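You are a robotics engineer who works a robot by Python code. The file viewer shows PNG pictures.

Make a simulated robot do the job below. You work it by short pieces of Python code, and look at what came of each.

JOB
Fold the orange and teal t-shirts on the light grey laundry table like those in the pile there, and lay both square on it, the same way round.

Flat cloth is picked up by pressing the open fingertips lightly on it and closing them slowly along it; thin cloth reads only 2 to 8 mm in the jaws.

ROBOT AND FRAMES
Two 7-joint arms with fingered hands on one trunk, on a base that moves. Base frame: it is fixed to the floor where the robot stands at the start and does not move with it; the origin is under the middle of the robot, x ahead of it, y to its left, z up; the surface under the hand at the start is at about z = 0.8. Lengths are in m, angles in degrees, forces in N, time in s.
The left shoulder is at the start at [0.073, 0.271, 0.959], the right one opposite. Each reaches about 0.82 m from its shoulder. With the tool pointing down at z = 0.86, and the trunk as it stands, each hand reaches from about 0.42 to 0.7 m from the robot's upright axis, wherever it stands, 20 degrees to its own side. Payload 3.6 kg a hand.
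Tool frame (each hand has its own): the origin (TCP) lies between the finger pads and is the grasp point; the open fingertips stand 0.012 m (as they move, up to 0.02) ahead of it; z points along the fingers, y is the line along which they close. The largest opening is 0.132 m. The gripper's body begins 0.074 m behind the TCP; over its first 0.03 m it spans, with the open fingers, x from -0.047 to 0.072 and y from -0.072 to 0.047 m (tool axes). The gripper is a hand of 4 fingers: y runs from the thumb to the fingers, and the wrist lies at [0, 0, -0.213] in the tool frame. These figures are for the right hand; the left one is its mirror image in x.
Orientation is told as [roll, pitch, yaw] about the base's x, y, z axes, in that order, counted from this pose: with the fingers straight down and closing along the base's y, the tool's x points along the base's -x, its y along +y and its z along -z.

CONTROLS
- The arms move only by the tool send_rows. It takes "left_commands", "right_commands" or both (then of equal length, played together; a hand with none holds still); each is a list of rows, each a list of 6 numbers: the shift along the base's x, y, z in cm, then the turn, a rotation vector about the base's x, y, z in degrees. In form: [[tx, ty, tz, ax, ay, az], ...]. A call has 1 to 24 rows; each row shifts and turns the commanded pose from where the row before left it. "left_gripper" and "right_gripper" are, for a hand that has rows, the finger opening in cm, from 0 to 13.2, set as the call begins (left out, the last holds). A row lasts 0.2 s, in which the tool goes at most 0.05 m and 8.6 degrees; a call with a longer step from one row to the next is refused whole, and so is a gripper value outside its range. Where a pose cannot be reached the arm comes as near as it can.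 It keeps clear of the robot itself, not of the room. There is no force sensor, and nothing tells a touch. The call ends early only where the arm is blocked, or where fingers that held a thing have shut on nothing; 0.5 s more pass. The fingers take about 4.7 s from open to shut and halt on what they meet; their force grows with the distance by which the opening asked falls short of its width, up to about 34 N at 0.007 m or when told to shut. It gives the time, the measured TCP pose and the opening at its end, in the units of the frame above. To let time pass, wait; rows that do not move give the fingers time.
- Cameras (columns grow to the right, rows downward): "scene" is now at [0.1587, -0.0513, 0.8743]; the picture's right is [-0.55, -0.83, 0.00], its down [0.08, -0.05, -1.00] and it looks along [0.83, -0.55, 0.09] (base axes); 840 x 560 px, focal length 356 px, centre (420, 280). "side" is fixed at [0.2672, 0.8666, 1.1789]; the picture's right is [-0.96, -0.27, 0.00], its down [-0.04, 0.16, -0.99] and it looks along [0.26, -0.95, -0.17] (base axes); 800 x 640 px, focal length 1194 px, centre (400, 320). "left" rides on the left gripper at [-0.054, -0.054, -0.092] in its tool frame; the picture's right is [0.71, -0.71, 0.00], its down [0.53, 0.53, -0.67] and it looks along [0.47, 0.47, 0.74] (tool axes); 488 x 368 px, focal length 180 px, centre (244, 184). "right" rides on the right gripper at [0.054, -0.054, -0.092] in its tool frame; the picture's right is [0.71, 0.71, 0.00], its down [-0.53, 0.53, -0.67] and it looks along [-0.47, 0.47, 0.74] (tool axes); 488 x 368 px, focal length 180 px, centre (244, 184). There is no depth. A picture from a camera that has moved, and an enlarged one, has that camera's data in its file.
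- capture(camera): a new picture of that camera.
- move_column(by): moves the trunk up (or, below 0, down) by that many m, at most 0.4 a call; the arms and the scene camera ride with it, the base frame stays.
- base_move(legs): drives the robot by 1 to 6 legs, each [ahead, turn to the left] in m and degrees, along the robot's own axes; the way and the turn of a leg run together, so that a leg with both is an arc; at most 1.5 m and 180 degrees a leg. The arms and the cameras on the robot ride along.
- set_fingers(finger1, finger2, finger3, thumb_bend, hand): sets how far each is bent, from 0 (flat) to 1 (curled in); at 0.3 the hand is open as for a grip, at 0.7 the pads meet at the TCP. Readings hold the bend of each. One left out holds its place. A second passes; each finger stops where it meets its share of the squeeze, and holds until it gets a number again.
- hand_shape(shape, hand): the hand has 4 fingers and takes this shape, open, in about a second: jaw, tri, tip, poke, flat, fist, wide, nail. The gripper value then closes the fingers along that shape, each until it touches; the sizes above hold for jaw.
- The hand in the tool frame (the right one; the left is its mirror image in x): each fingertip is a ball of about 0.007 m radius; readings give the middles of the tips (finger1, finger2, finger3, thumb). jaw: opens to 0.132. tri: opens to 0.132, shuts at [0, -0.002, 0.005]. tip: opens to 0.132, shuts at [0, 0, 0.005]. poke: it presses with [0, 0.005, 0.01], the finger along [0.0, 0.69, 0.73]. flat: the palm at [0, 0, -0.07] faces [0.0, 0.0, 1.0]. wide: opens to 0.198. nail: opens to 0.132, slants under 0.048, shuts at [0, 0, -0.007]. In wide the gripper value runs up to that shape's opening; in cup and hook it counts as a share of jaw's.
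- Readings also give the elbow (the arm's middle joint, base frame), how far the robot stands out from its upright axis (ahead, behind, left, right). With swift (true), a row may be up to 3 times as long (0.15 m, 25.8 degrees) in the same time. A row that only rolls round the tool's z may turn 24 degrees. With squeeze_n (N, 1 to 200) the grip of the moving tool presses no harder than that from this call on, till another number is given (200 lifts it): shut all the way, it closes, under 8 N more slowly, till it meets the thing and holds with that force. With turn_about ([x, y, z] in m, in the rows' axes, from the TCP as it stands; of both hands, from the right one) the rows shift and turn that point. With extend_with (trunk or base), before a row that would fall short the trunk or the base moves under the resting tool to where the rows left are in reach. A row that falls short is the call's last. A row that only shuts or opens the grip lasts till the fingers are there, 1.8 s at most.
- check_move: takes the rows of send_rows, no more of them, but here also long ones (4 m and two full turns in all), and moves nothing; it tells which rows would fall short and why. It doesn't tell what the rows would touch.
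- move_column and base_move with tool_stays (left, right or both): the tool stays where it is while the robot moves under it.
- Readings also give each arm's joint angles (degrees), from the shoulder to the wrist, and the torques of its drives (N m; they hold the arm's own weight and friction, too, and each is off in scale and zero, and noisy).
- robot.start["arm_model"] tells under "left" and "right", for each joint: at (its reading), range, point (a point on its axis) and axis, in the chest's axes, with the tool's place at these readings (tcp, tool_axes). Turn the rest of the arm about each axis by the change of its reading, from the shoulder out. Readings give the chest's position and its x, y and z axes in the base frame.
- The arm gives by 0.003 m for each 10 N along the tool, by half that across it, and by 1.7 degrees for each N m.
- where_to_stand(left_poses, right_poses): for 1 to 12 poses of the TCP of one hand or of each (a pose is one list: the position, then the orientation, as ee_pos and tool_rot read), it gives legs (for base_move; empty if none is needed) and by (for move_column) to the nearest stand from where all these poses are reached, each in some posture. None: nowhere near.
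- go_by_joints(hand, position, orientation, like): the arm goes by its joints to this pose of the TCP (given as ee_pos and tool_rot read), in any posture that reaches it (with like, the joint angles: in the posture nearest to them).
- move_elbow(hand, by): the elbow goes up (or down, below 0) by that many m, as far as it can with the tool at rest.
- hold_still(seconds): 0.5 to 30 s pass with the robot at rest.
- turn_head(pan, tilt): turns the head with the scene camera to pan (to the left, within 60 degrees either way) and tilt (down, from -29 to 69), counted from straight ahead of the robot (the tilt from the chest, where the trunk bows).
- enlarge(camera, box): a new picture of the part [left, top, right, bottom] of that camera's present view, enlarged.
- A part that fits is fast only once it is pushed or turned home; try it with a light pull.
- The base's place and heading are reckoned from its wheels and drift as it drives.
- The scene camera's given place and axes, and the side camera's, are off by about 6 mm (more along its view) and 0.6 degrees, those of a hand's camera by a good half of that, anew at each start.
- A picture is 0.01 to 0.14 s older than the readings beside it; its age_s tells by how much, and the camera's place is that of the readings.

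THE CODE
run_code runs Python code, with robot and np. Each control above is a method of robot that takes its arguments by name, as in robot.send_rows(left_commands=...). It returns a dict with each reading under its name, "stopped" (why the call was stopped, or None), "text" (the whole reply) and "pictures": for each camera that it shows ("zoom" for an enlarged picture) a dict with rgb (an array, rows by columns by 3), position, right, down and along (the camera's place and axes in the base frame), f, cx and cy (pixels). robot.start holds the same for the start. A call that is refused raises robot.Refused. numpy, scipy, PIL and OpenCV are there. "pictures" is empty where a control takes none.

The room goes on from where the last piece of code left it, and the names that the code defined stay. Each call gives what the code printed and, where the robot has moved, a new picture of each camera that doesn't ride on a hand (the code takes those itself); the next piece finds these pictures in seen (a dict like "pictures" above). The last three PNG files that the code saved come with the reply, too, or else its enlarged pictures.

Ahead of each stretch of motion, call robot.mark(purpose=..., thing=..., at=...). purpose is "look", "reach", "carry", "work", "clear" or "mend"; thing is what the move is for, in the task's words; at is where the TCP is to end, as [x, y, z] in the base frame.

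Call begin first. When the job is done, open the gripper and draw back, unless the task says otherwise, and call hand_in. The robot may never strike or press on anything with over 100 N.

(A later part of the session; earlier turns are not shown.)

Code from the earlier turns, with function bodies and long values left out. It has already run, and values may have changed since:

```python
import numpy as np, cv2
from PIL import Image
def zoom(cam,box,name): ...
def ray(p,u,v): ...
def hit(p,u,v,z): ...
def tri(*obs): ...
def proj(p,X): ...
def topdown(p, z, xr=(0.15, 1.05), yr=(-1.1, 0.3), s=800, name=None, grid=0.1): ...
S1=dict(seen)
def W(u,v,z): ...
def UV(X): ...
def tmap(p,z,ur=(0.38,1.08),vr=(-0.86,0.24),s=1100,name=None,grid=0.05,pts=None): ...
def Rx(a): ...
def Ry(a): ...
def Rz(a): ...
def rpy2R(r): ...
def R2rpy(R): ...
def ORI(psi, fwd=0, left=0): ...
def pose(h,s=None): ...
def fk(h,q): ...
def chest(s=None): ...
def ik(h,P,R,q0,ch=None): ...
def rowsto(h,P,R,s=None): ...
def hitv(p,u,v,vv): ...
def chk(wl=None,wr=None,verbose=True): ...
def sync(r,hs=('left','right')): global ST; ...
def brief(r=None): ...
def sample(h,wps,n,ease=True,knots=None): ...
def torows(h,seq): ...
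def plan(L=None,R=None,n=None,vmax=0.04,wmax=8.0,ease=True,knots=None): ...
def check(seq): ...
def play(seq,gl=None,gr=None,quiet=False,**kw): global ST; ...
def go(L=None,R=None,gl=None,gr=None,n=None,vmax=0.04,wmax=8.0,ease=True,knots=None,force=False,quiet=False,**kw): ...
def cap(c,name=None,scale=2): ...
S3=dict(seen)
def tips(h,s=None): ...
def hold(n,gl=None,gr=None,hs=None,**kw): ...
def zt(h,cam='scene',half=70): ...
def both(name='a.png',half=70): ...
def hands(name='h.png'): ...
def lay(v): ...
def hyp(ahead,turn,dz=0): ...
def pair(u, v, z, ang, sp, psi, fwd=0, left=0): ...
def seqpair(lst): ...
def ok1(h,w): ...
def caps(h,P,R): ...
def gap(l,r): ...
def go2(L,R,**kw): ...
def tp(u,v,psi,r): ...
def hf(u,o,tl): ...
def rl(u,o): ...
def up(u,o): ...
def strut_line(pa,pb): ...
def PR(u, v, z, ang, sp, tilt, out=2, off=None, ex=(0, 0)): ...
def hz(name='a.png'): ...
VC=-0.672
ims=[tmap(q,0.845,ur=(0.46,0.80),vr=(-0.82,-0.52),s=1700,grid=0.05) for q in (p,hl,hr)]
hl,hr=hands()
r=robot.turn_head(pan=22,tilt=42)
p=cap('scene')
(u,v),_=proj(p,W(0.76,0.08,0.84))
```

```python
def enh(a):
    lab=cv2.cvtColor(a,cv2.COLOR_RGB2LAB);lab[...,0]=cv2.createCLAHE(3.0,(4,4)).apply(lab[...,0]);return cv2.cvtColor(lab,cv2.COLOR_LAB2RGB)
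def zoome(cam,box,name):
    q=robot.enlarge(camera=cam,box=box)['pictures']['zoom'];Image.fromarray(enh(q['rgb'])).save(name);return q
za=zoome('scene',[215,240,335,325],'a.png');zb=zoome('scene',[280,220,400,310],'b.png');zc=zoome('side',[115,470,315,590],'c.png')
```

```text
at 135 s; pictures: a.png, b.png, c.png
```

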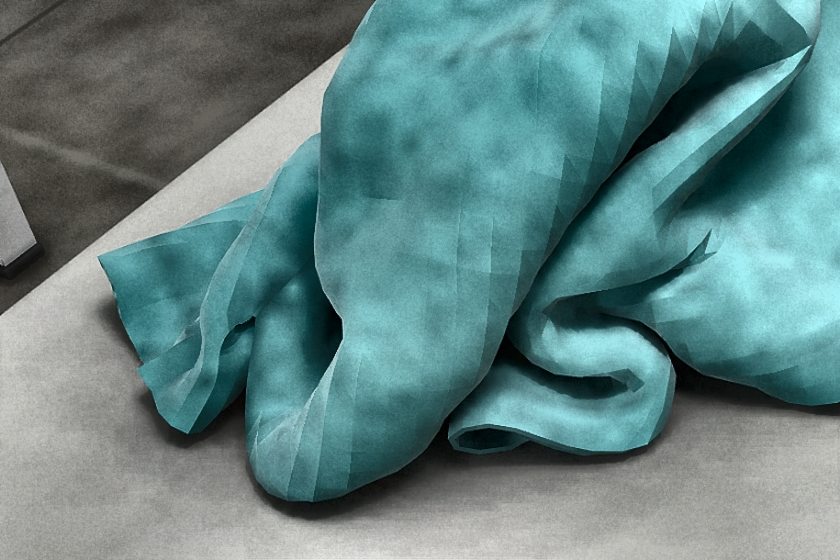

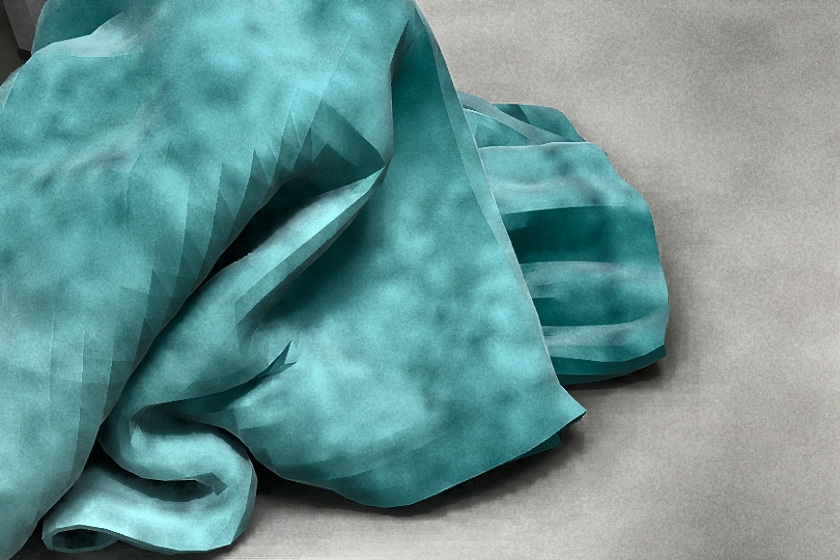

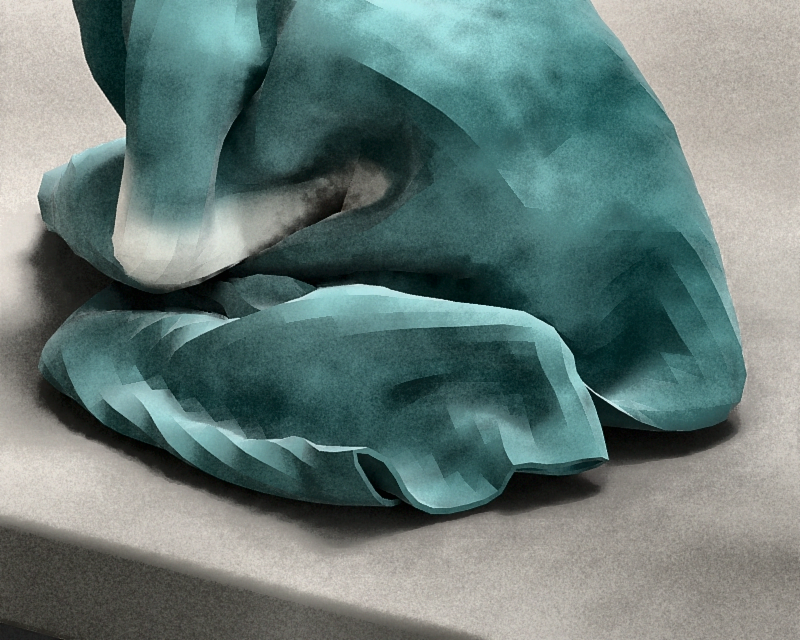

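```python
for n,a,b in (('B',(115.5,232),(585,411)),('hemlow',(68,265),(390,507)),('sleeve2',(137,221),(666,352))):
    X,e=tri((S3['scene'],*a),(zb,*b));print(n,UV(X).round(3),e)
for n,a,b in (('B',(304,282),(585,411)),('edge top',(261,245),(415,5))):
    X,e=tri((S1['scene'],*a),(zb,*b));print('S1',n,UV(X).round(3),e)
Image.fromarray(S3['scene']['rgb'][110:310,0:200]).resize((800,800),Image.LANCZOS).save('a.png')
```

```text
B [ 0.732 -0.016  0.808] [0.0015, 0.0015]
hemlow [0.691 0.015 0.8  ] [0.0031, 0.0031]
sleeve2 [ 0.772 -0.015  0.796] [0.0001, 0.0001]
S1 B [ 0.719 -0.025  0.808] [0.01, 0.01]
S1 edge top [0.748 0.029 0.888] [0.0168, 0.0168]
at 135 s; pictures: a.png
```

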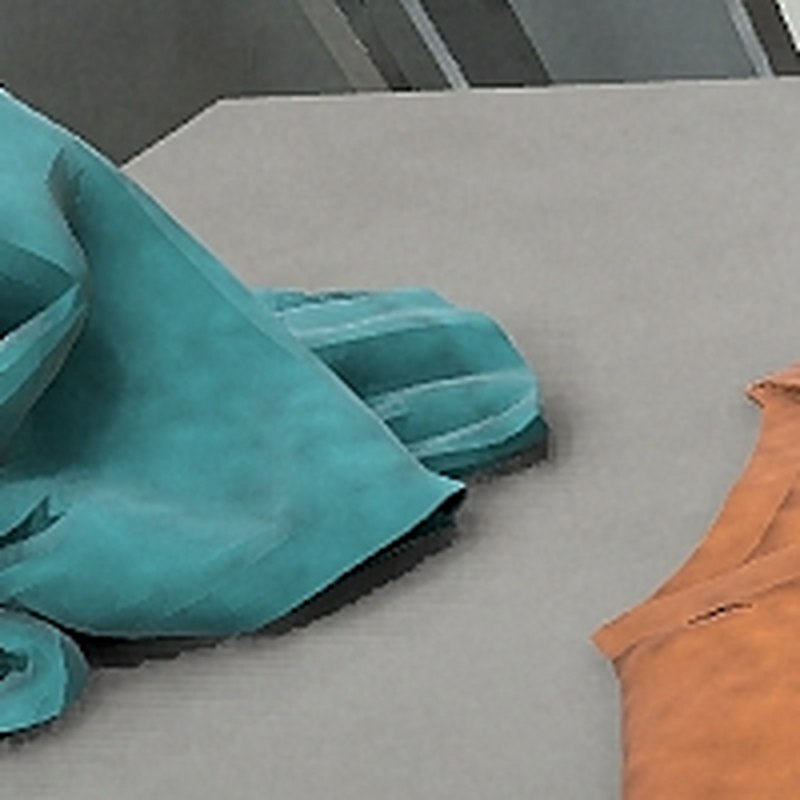

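```python
robot.mark(purpose="reach",thing="teal t-shirt",at=W(0.729,0.0,0.812).tolist())
go(L=[(W(0.68,-0.20,1.03),ORI(60,5)),(W(0.725,-0.045,0.90),ORI(10)),(W(0.728,-0.025,0.868),ORI(8))],gl=3.4)
hl=cap('left','l.png')
tmap(hl,0.806,ur=(0.62,0.88),vr=(-0.12,0.14),s=2400,grid=0.05,pts=tp(0.729,0.0,8,0.024),name='a.png');
```

```text
t 138.9 stopped None chest [ 0.235 -0.302  1.315]
  left [ 0.7267 -0.0251  0.8675] err mm [-1.3 -0.1 -0.5] rpy [-0.1, 0.0, -6.9] w 0.0328 q [65.2, 40.4, -92.4, 69.7, -95.0, 58.3, -39.7] tau [14.85, 5.43, 3.5, 0.12, -0.13, -0.13, 0.05]
  right [ 0.7435 -0.4604  1.1196] err mm [-0.  -0.2  0.1] rpy [-11.1, -2.1, 96.0] w 0.0265 q [73.8, 50.5, -63.6, 99.1, 80.8, -84.2, -136.0] tau [13.95, 4.25, 6.41, 0.34, -0.04, 0.08, -0.04]
at 139 s; pictures: scene, side, l.png, a.png
```

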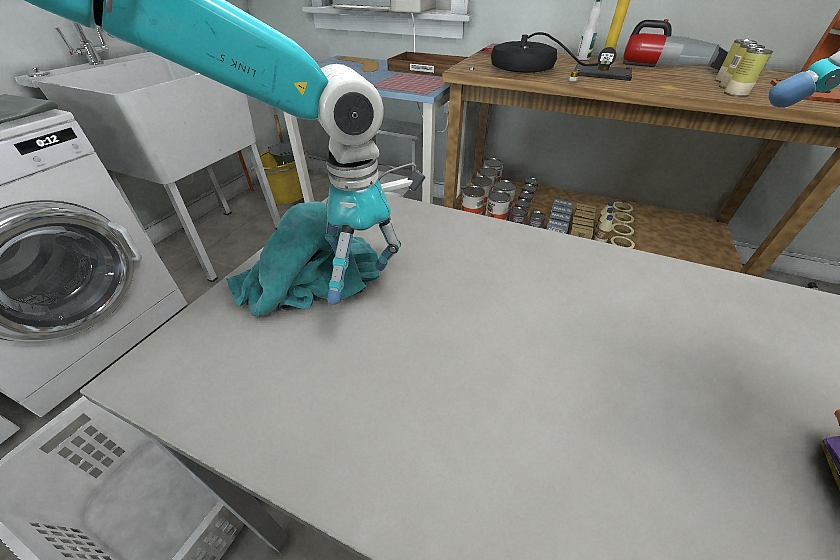

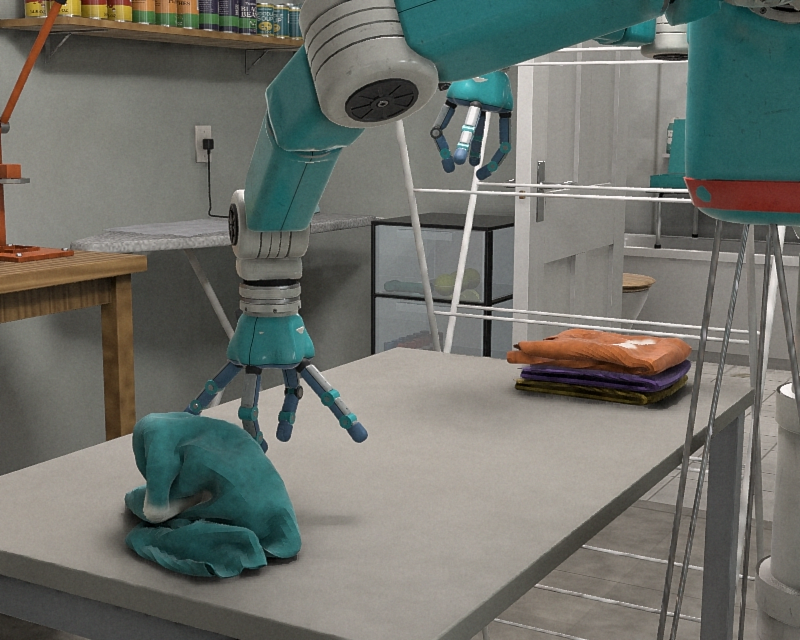

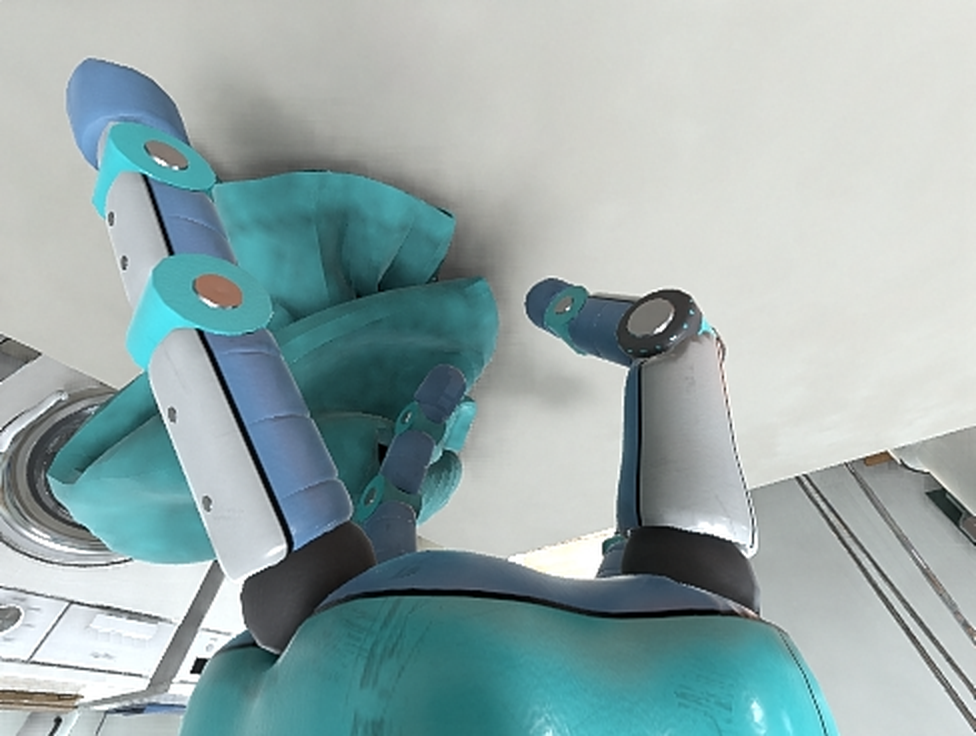

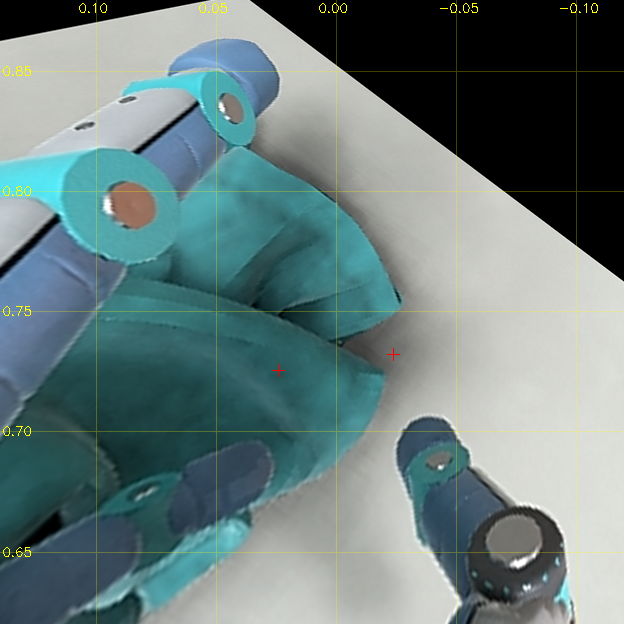

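```python
go(L=[(W(0.720,-0.006,0.845),ORI(8)),(W(0.719,-0.002,0.8105),ORI(8))],vmax=0.014)
go(L=[(W(0.717,0.012,0.8105),ORI(8))],gl=0,n=7,ease=False,quiet=True)
hold(1,0,None)
hl=cap('left','l.png')
```

```text
t 140.5 stopped None chest [ 0.234 -0.302  1.316]
  left [ 7.186e-01 -6.000e-04  8.147e-01] err mm [-0.4  1.4  4.2] rpy [0.2, -0.2, -6.7] w 0.0345 q [59.7, 37.4, -92.9, 61.1, -95.6, 53.4, -45.2] tau [11.41, 3.0, 1.66, 0.59, 0.17, -0.48, 0.03]
  right [ 0.7426 -0.4605  1.1201] err mm [-0.9 -0.4  0.6] rpy [-11.2, -2.1, 96.0] w 0.0265 q [73.8, 50.5, -63.6, 99.1, 80.8, -84.2, -136.0] tau [13.56, 3.99, 6.3, 0.3, -0.07, 0.1, -0.04]
t 143.4 stopped None chest [ 0.234 -0.303  1.316]
  left [0.7171 0.0111 0.8139] err mm [ 0.1 -0.9  3.4] rpy [-0.1, -0.3, -6.8] w 0.0013 q [59.1, 38.9, -92.6, 61.5, -95.2, 52.8, -46.7] tau [10.81, 4.96, 1.2, -0.46, -0.11, 0.13, 0.04]
  right [ 0.7429 -0.4607  1.12  ] err mm [-0.7 -0.6  0.5] rpy [-11.2, -2.1, 96.0] w 0.0265 q [73.8, 50.5, -63.6, 99.1, 80.8, -84.2, -136.0] tau [13.84, 4.24, 6.43, 0.37, -0.05, 0.09, -0.03]
at 144 s; pictures: scene, side, l.png
```

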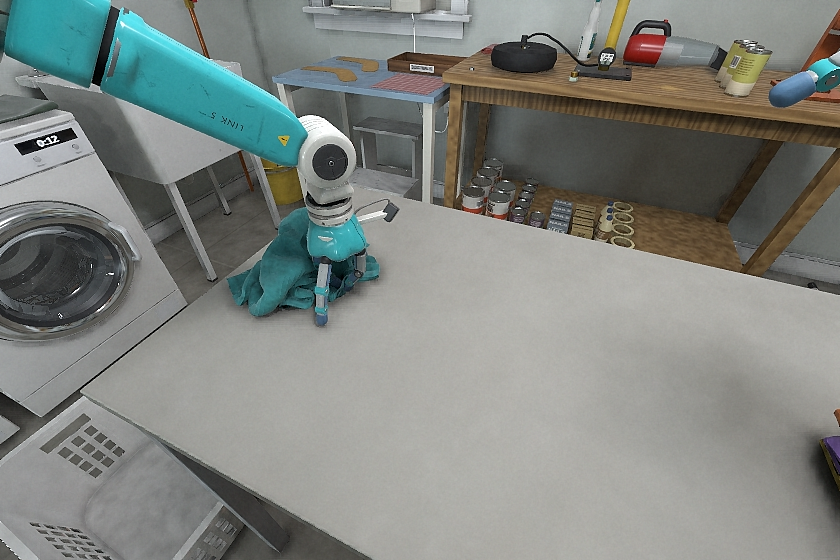

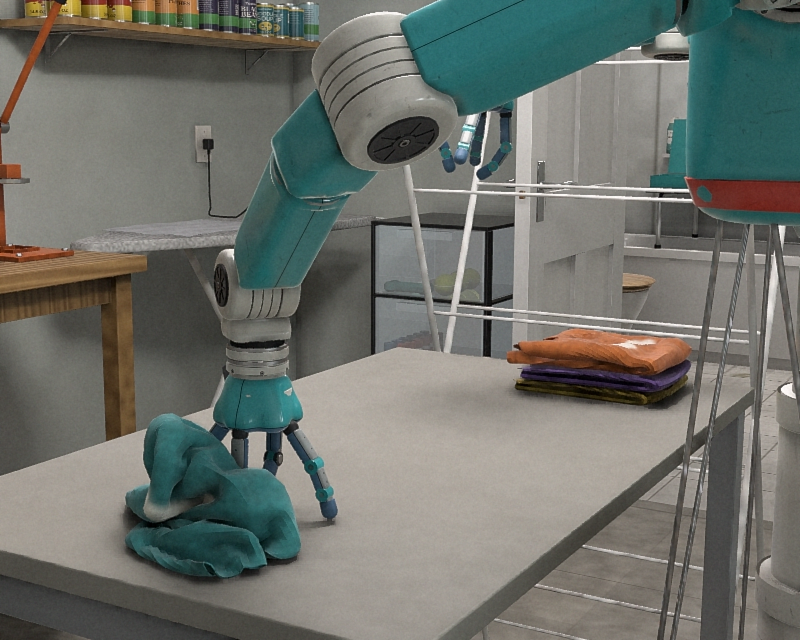

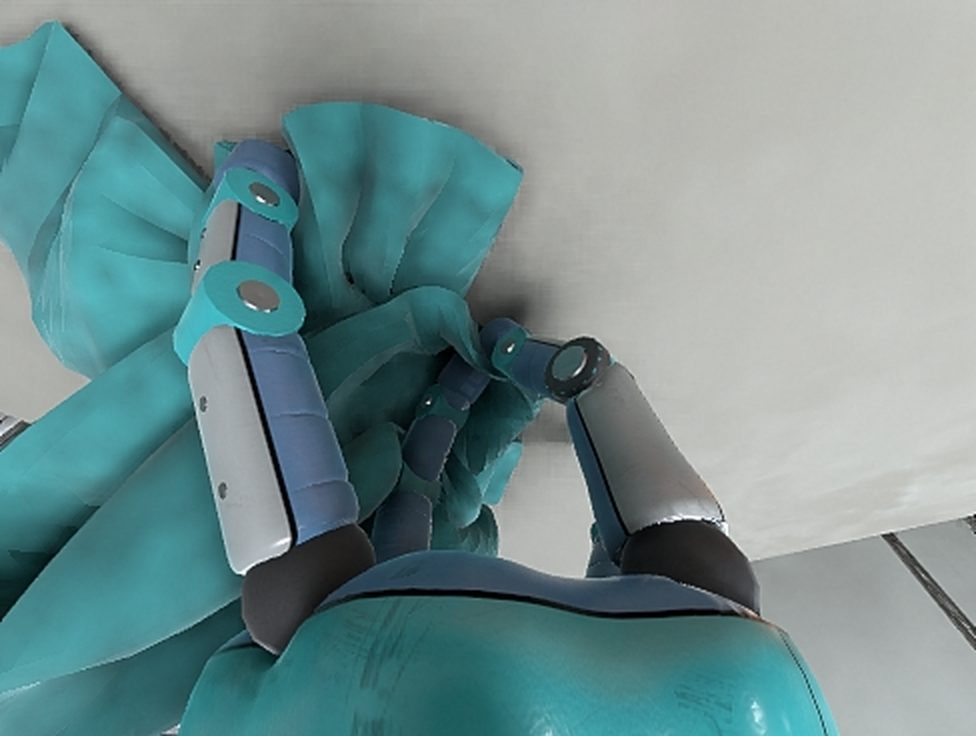

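```python
robot.mark(purpose="work",thing="teal t-shirt",at=W(0.74,-0.04,1.38).tolist())
go(L=[(W(0.715,0.0,0.87),ORI(8)),(W(0.72,-0.03,1.10),ORI(8,12)),(W(0.74,-0.04,1.385),ORI(8,35))],vmax=0.035)
r=robot.turn_head(pan=24,tilt=22);sync(r)
hl=cap('left','l.png')
```

```text
t 148.5 stopped None chest [ 0.234 -0.302  1.316]
  left [ 0.7388 -0.0407  1.3858] err mm [-1.2 -0.7  0.8] rpy [-5.4, -34.7, -5.5] w 0.0013 q [108.9, 70.5, -72.9, 103.8, -89.6, 83.6, -25.5] tau [11.86, 1.37, 4.4, -2.62, -0.55, -0.38, 0.13]
  right [ 0.7434 -0.4603  1.1198] err mm [-0.2 -0.1  0.3] rpy [-11.1, -2.1, 96.0] w 0.0265 q [73.8, 50.5, -63.6, 99.1, 80.8, -84.1, -136.0] tau [13.66, 4.17, 6.46, 0.51, -0.04, 0.1, -0.03]
at 151 s; pictures: scene, side, l.png
```

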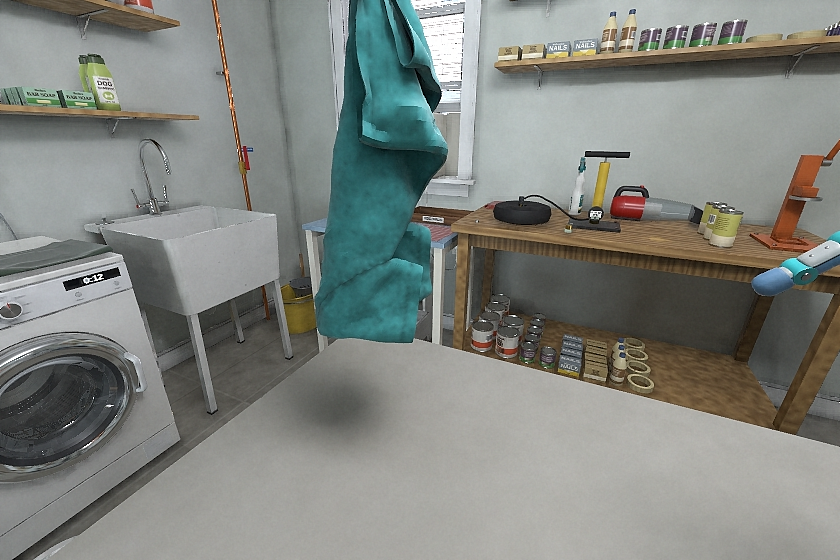

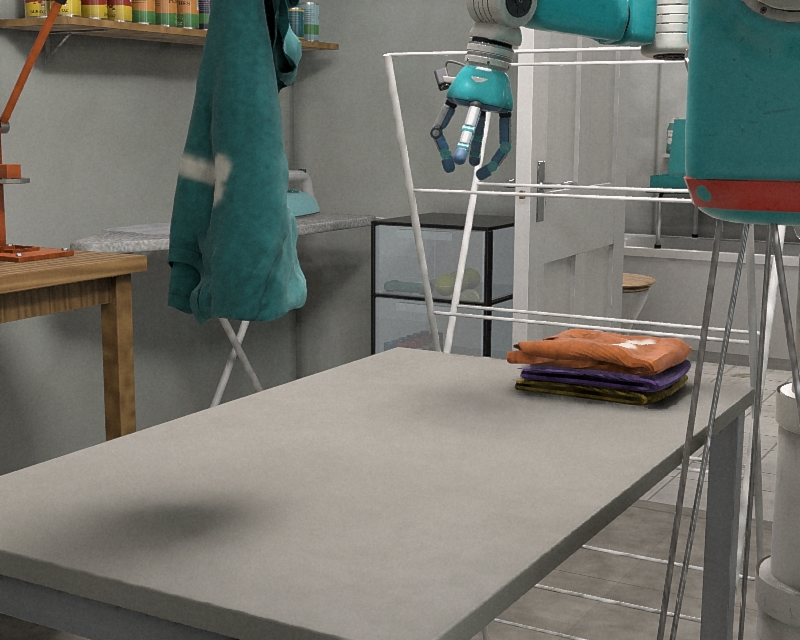

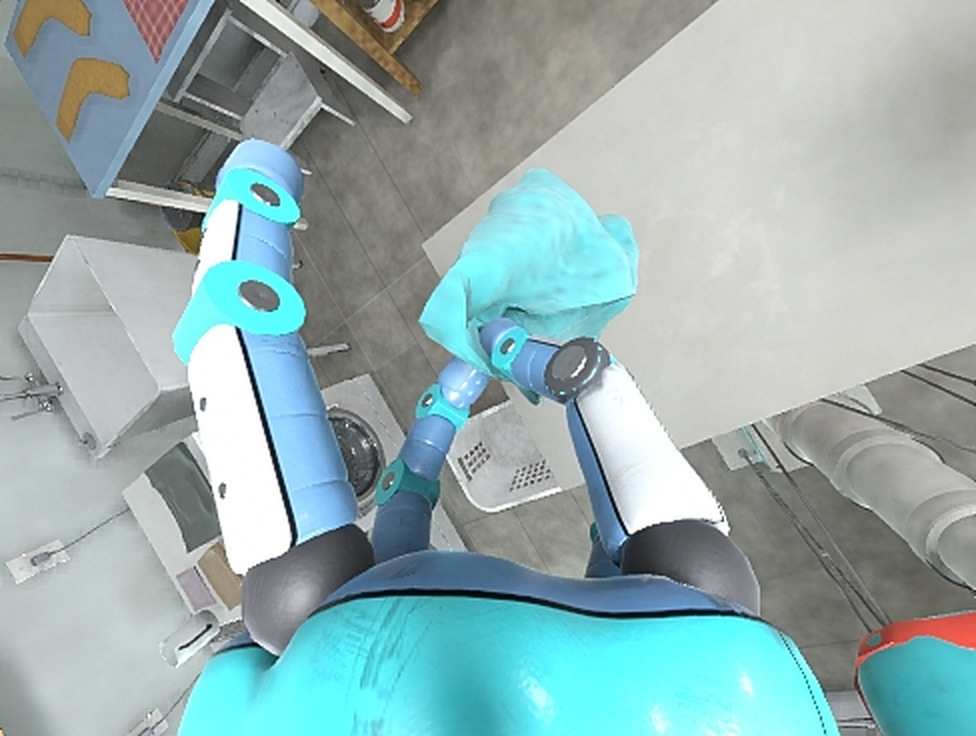

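```python
za=zoome('scene',[240,0,540,200],'a.png');zb=zoome('scene',[240,160,540,360],'b.png');zc=zoome('side',[30,0,450,336],'c.png')
```

```text
at 151 s; pictures: a.png, b.png, c.png
```

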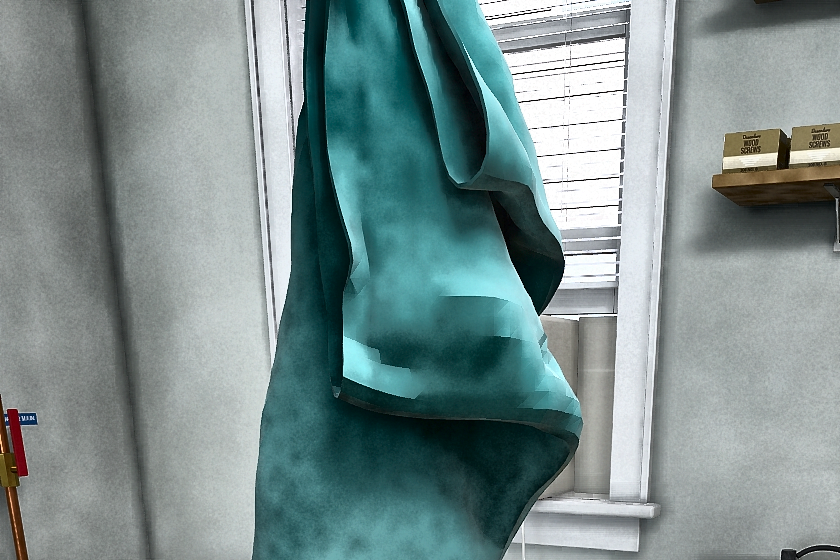

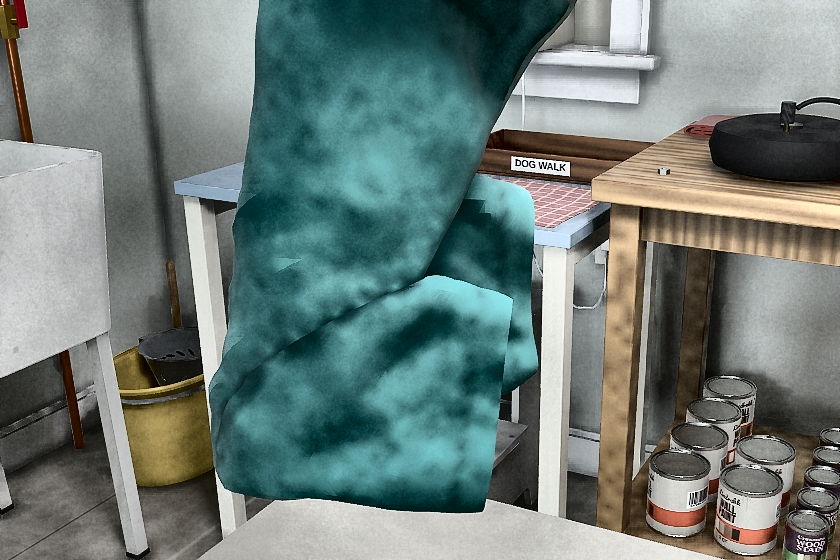

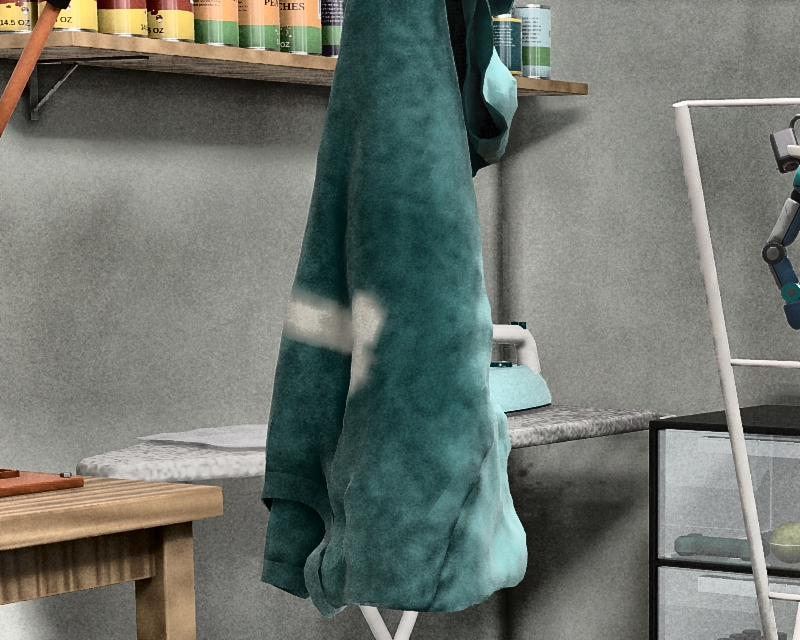

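```python
robot.mark(purpose="work",thing="teal t-shirt",at=W(0.64,-0.355,0.826).tolist())
A=[(W(0.70,0.02,1.31),ORI(-60,20)),(W(0.655,0.06,1.235),ORI(-125,8))]
B=[(W(0.645,0.025,1.18),ORI(-125,5)),(W(0.64,-0.15,0.995),ORI(-125,0)),(W(0.64,-0.31,0.85),ORI(-125,0,-5)),(W(0.64,-0.355,0.826),ORI(-125,0,-5))]
chk(A+B)
go(L=A,R=[(W(0.72,-0.54,1.08),ORI(100,6)),(W(0.70,-0.59,1.04),ORI(90,3))],wmax=7)
za=zoome('scene',[120,60,600,380],'a.png')
```

```text
every row is in reach
t 157.2 stopped None chest [ 0.234 -0.302  1.316]
  left [0.6547 0.0609 1.2352] err mm [-0.3  0.9  0.2] rpy [6.3, 4.6, -139.5] w 0.0011 q [90.2, 84.0, -74.0, 111.1, -77.6, 87.2, -170.0] tau [11.52, 3.02, 5.25, -1.77, -0.12, -0.06, -0.02]
  right [ 0.6999 -0.5905  1.0399] err mm [-0.1 -0.5 -0.1] rpy [-3.3, -0.2, 74.8] w 0.0265 q [60.4, 64.9, -65.0, 105.1, 79.6, -81.2, -125.3] tau [11.59, 5.82, 6.52, 0.45, 0.08, 0.08, -0.02]
at 158 s; pictures: scene, side, a.png
```

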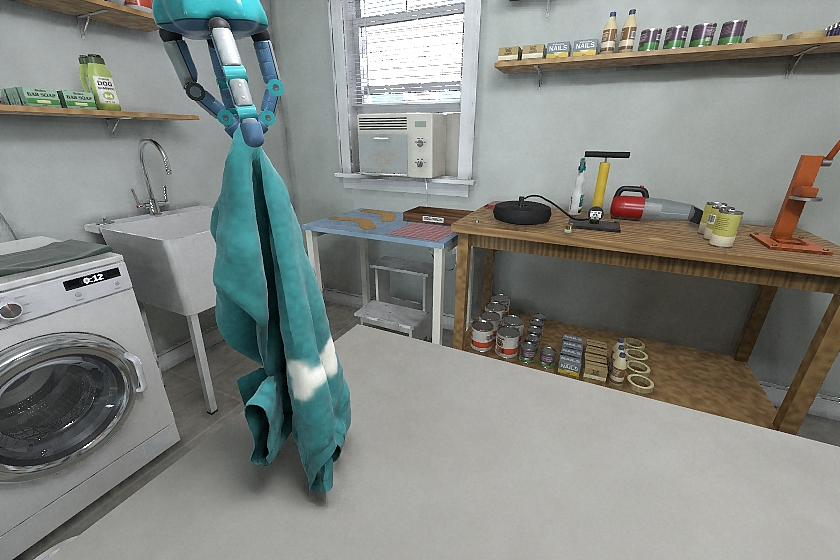

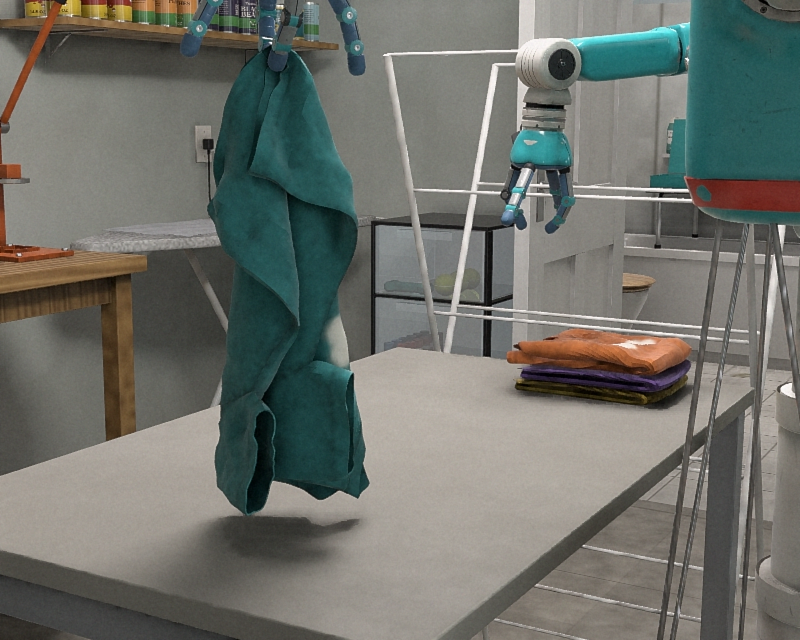

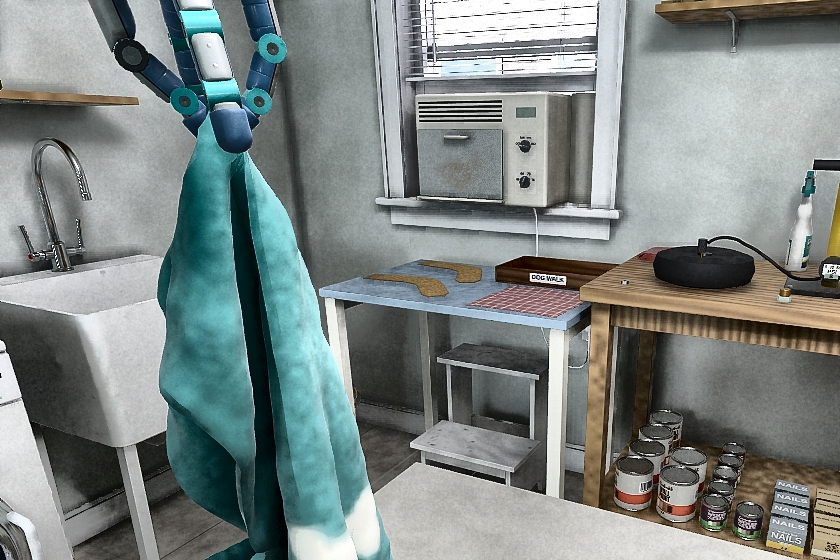

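```python
go(L=B,vmax=0.03)
r=robot.turn_head(pan=8,tilt=48);sync(r)
p=cap('scene');tmap(p,0.81,name='a.png');hl=cap('left','l.png')
```

```text
t 164.9 stopped None chest [ 0.234 -0.302  1.316]
  left [ 0.6392 -0.355   0.8263] err mm [-0.8  0.   0.3] rpy [2.8, -4.0, -140.1] w 0.0012 q [65.2, -3.9, -92.0, 48.8, -104.5, 59.4, -147.7] tau [13.01, 0.38, 2.6, 1.17, -0.05, -0.16, 0.08]
  right [ 0.6998 -0.5902  1.04  ] err mm [-0.2 -0.2  0. ] rpy [-3.3, -0.1, 75.0] w 0.0265 q [60.4, 64.8, -65.1, 105.1, 79.5, -81.3, -125.4] tau [11.91, 5.56, 6.2, 0.53, 0.0, 0.0, -0.02]
at 166 s; pictures: scene, side, a.png, l.png
```

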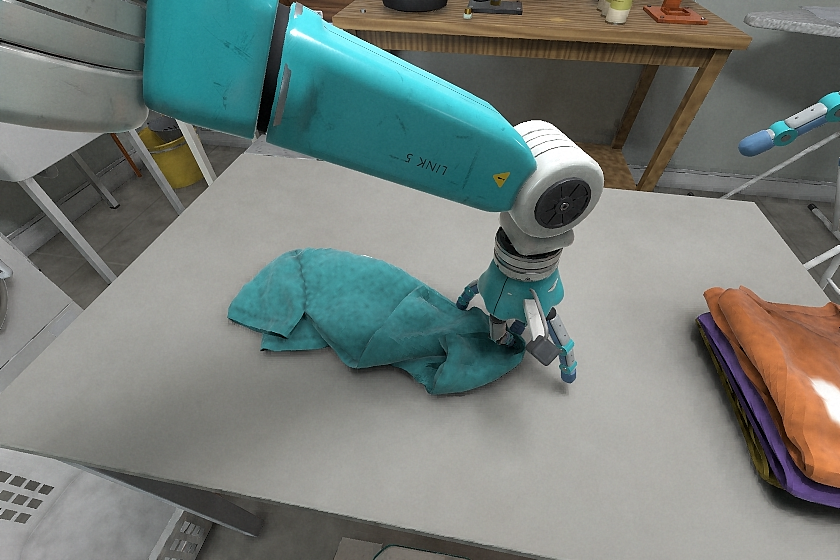

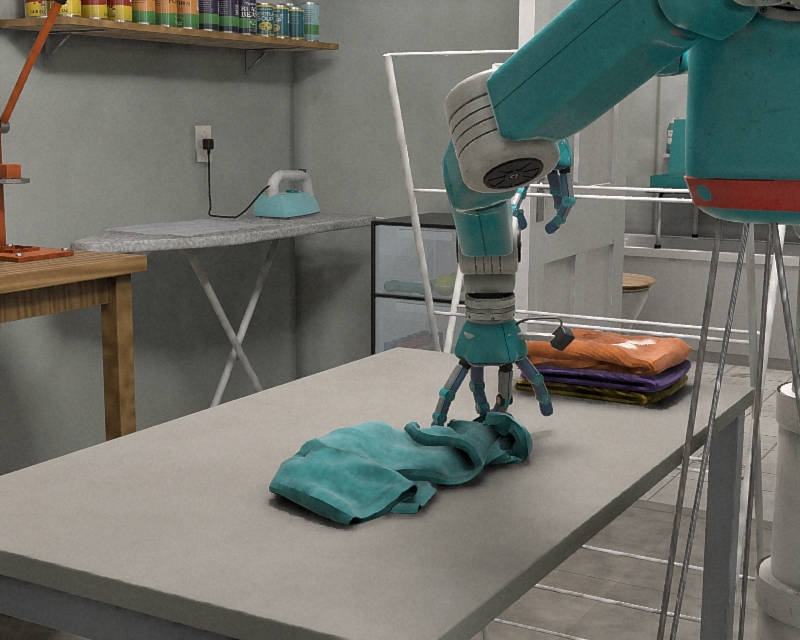

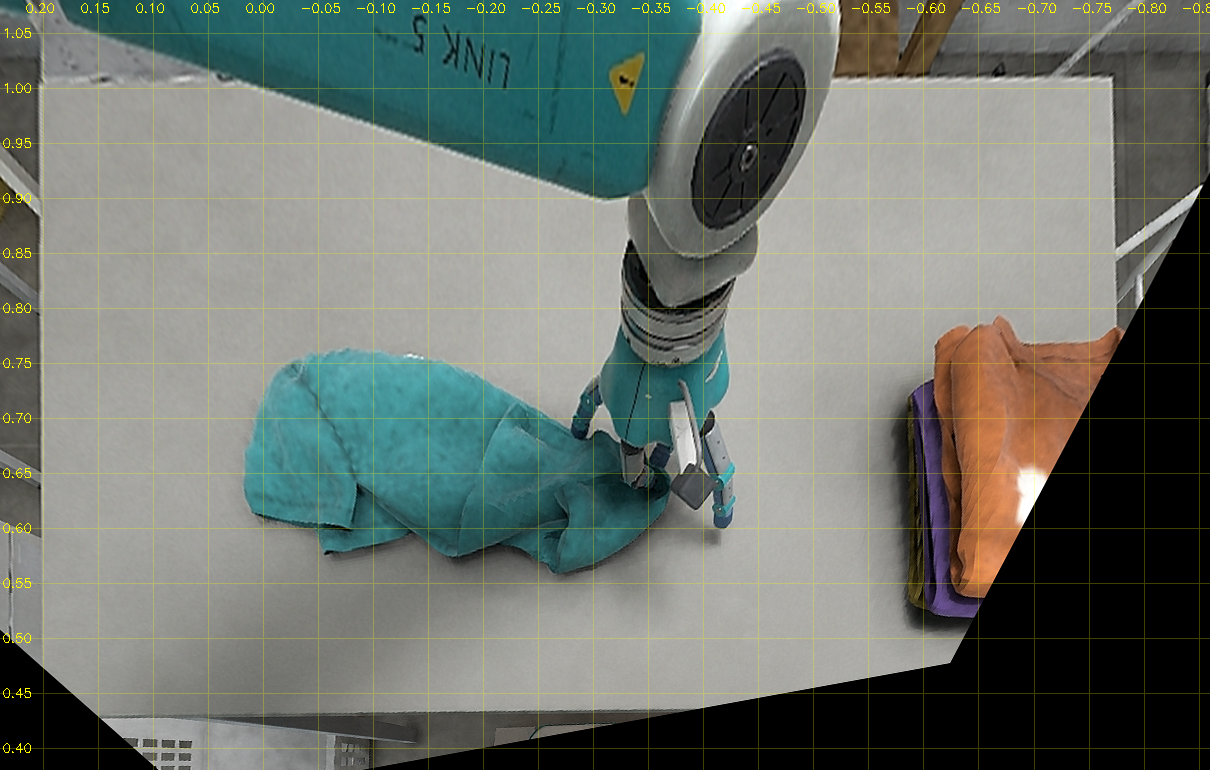

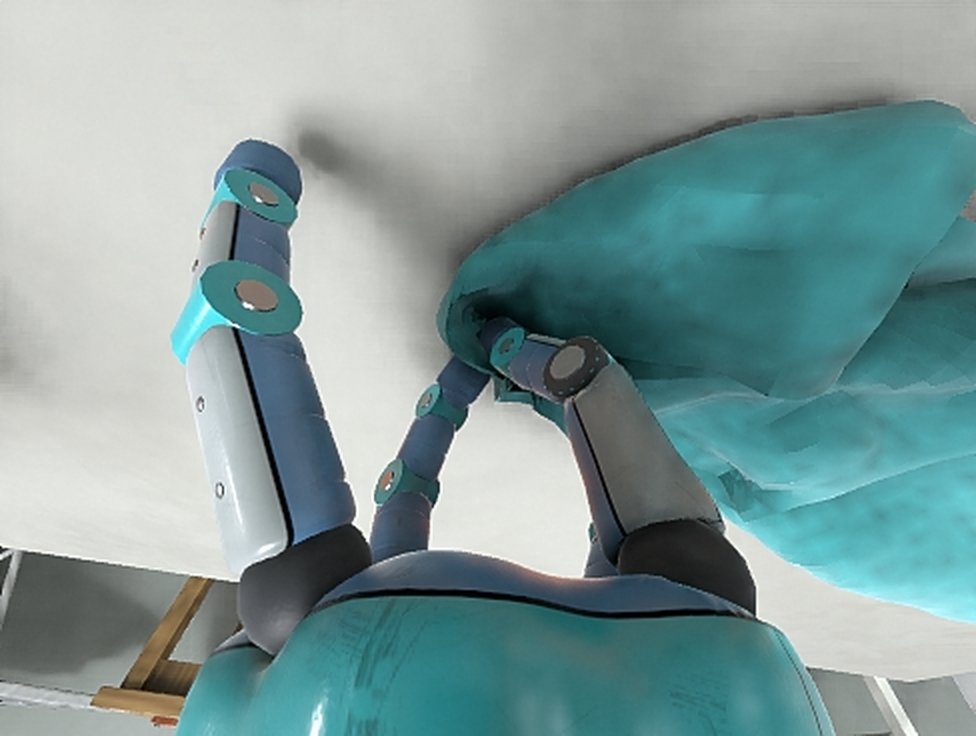

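```python
robot.mark(purpose="clear",thing="teal t-shirt",at=W(0.64,-0.02,0.96).tolist())
go(L=[(W(0.64,-0.362,0.83),ORI(-125,0,-5))],gl=3.4,n=5,quiet=True)
go(L=[(W(0.64,-0.36,0.89),ORI(-122,0,-5)),(W(0.65,-0.22,0.96),ORI(-70)),(W(0.64,0.03,0.97),ORI(-10))],vmax=0.04,wmax=8)
p=cap('scene');T2=p;tmap(p,0.82,ur=(0.5,0.82),vr=(-0.42,0.08),s=2400,name='a.png')
zs=zoome('side',[255,380,555,550],'b.png');zq=zoome('scene',[335,250,545,410],'c.png')
```

```text
t 172.3 stopped None chest [ 0.234 -0.302  1.316]
  left [0.6401 0.0297 0.9699] err mm [ 0.1 -0.3 -0.1] rpy [-0.2, -0.2, -24.5] w 0.0343 q [59.2, 65.8, -77.2, 106.1, -102.3, 70.7, -47.7] tau [11.7, 6.28, 4.63, 0.84, -0.07, -0.08, 0.04]
  right [ 0.6998 -0.5899  1.0401] err mm [-0.1  0.1  0.1] rpy [-3.3, -0.1, 75.0] w 0.0265 q [60.5, 64.8, -65.1, 105.1, 79.5, -81.3, -125.4] tau [12.07, 5.65, 6.05, 0.83, -0.03, -0.02, -0.03]
at 172 s; pictures: scene, side, a.png, b.png, c.png
```

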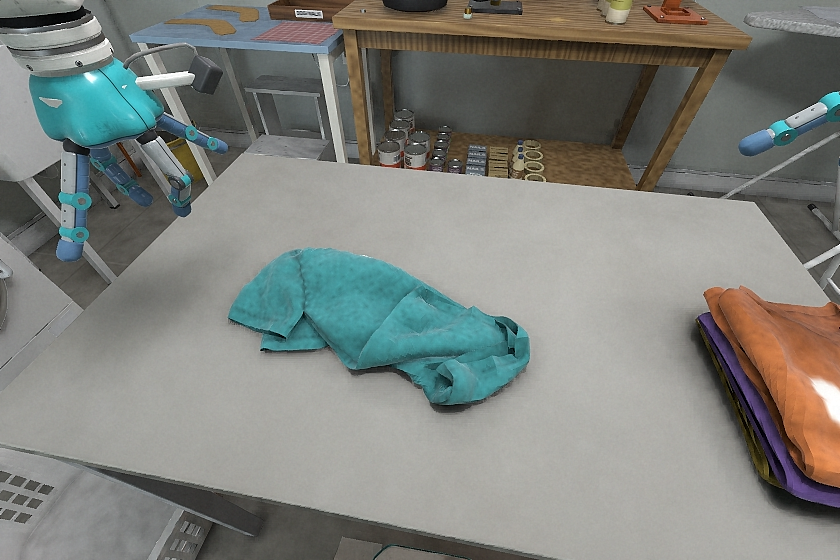

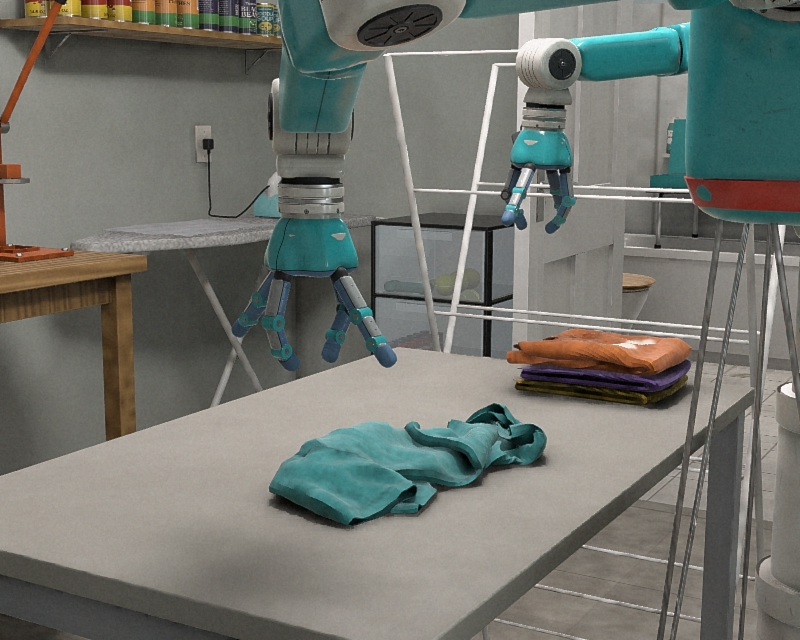

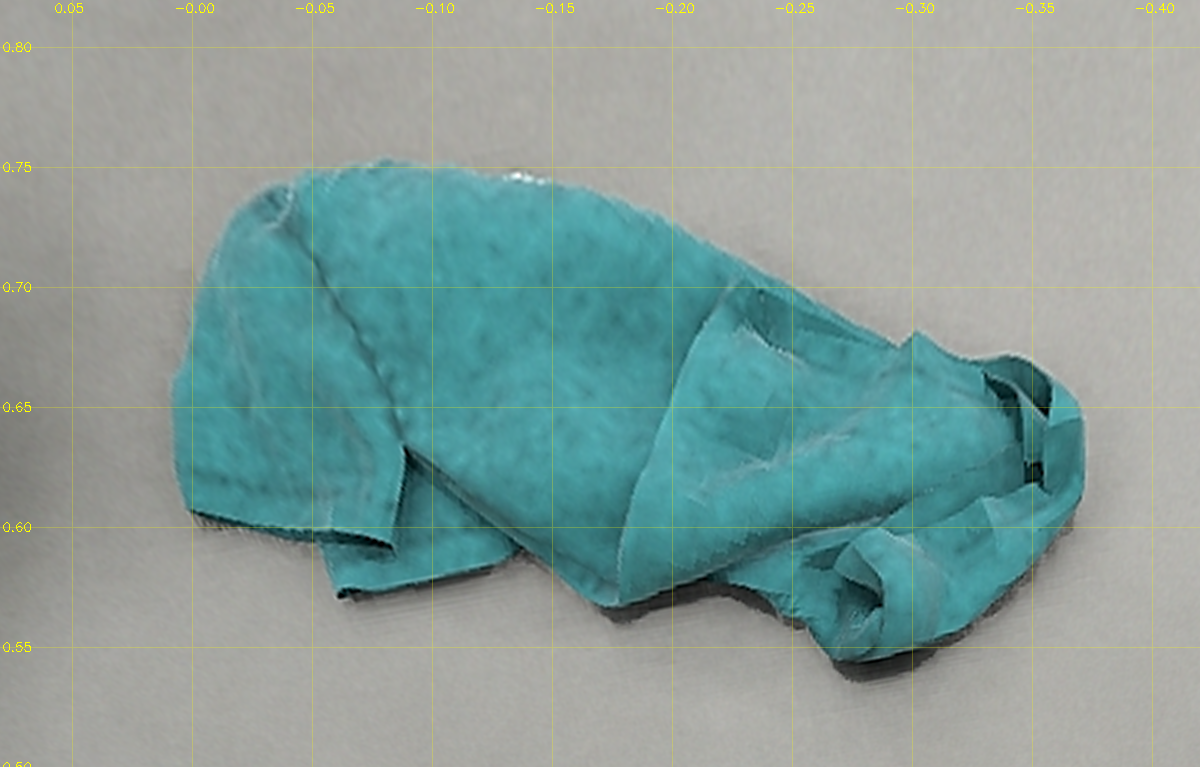

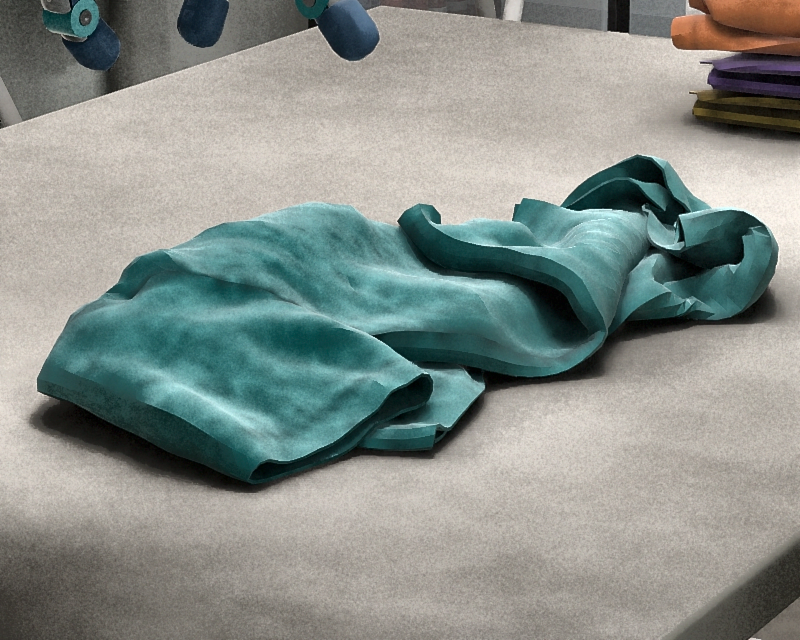

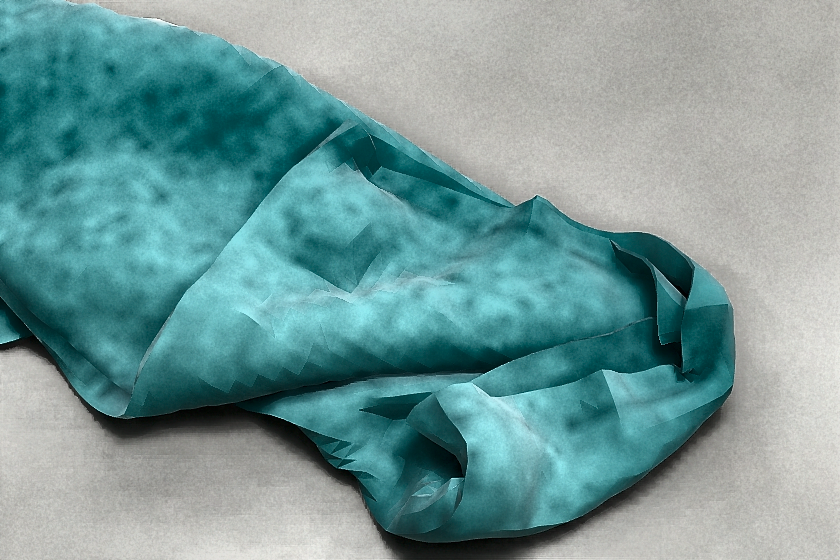

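```python
z1=zoome('side',[385,400,505,496],'a.png');z2=zoome('scene',[375,265,495,345],'b.png')
for n,a,b in (('corner',(425,205),(352,122)),('edge1',(490,252),(255,215)),('edge2',(572,287),(165,330)),('fold',(603,345),(128,415)),('hem pt',(524,199),(537,196))):
    X,e=tri((zs,*a),(zq,*b));print(n,UV(X).round(3),e)
for n,a,b in (('sleeve tip',(252,478),(229,319)),('cuff low',(430,378),(287,337)),('top edge',(38,388),(232,303))):
    X,e=tri((zs,*a),(T2,*b));print(n,UV(X).round(3),e)
```

```text
corner [ 0.686 -0.231  0.841] [0.0011, 0.0011]
edge1 [ 0.641 -0.205  0.834] [0.0026, 0.0026]
edge2 [ 0.593 -0.186  0.83 ] [0.0022, 0.0022]
fold [ 0.573 -0.176  0.811] [0.0003, 0.0003]
hem pt [ 0.674 -0.301  0.829] [0.0001, 0.0001]
sleeve tip [0.615 0.011 0.805] [0.0003, 0.0003]
cuff low [ 0.596 -0.082  0.818] [0.0011, 0.0011]
top edge [0.665 0.034 0.816] [0.0283, 0.0283]
at 172 s; pictures: a.png, b.png
```

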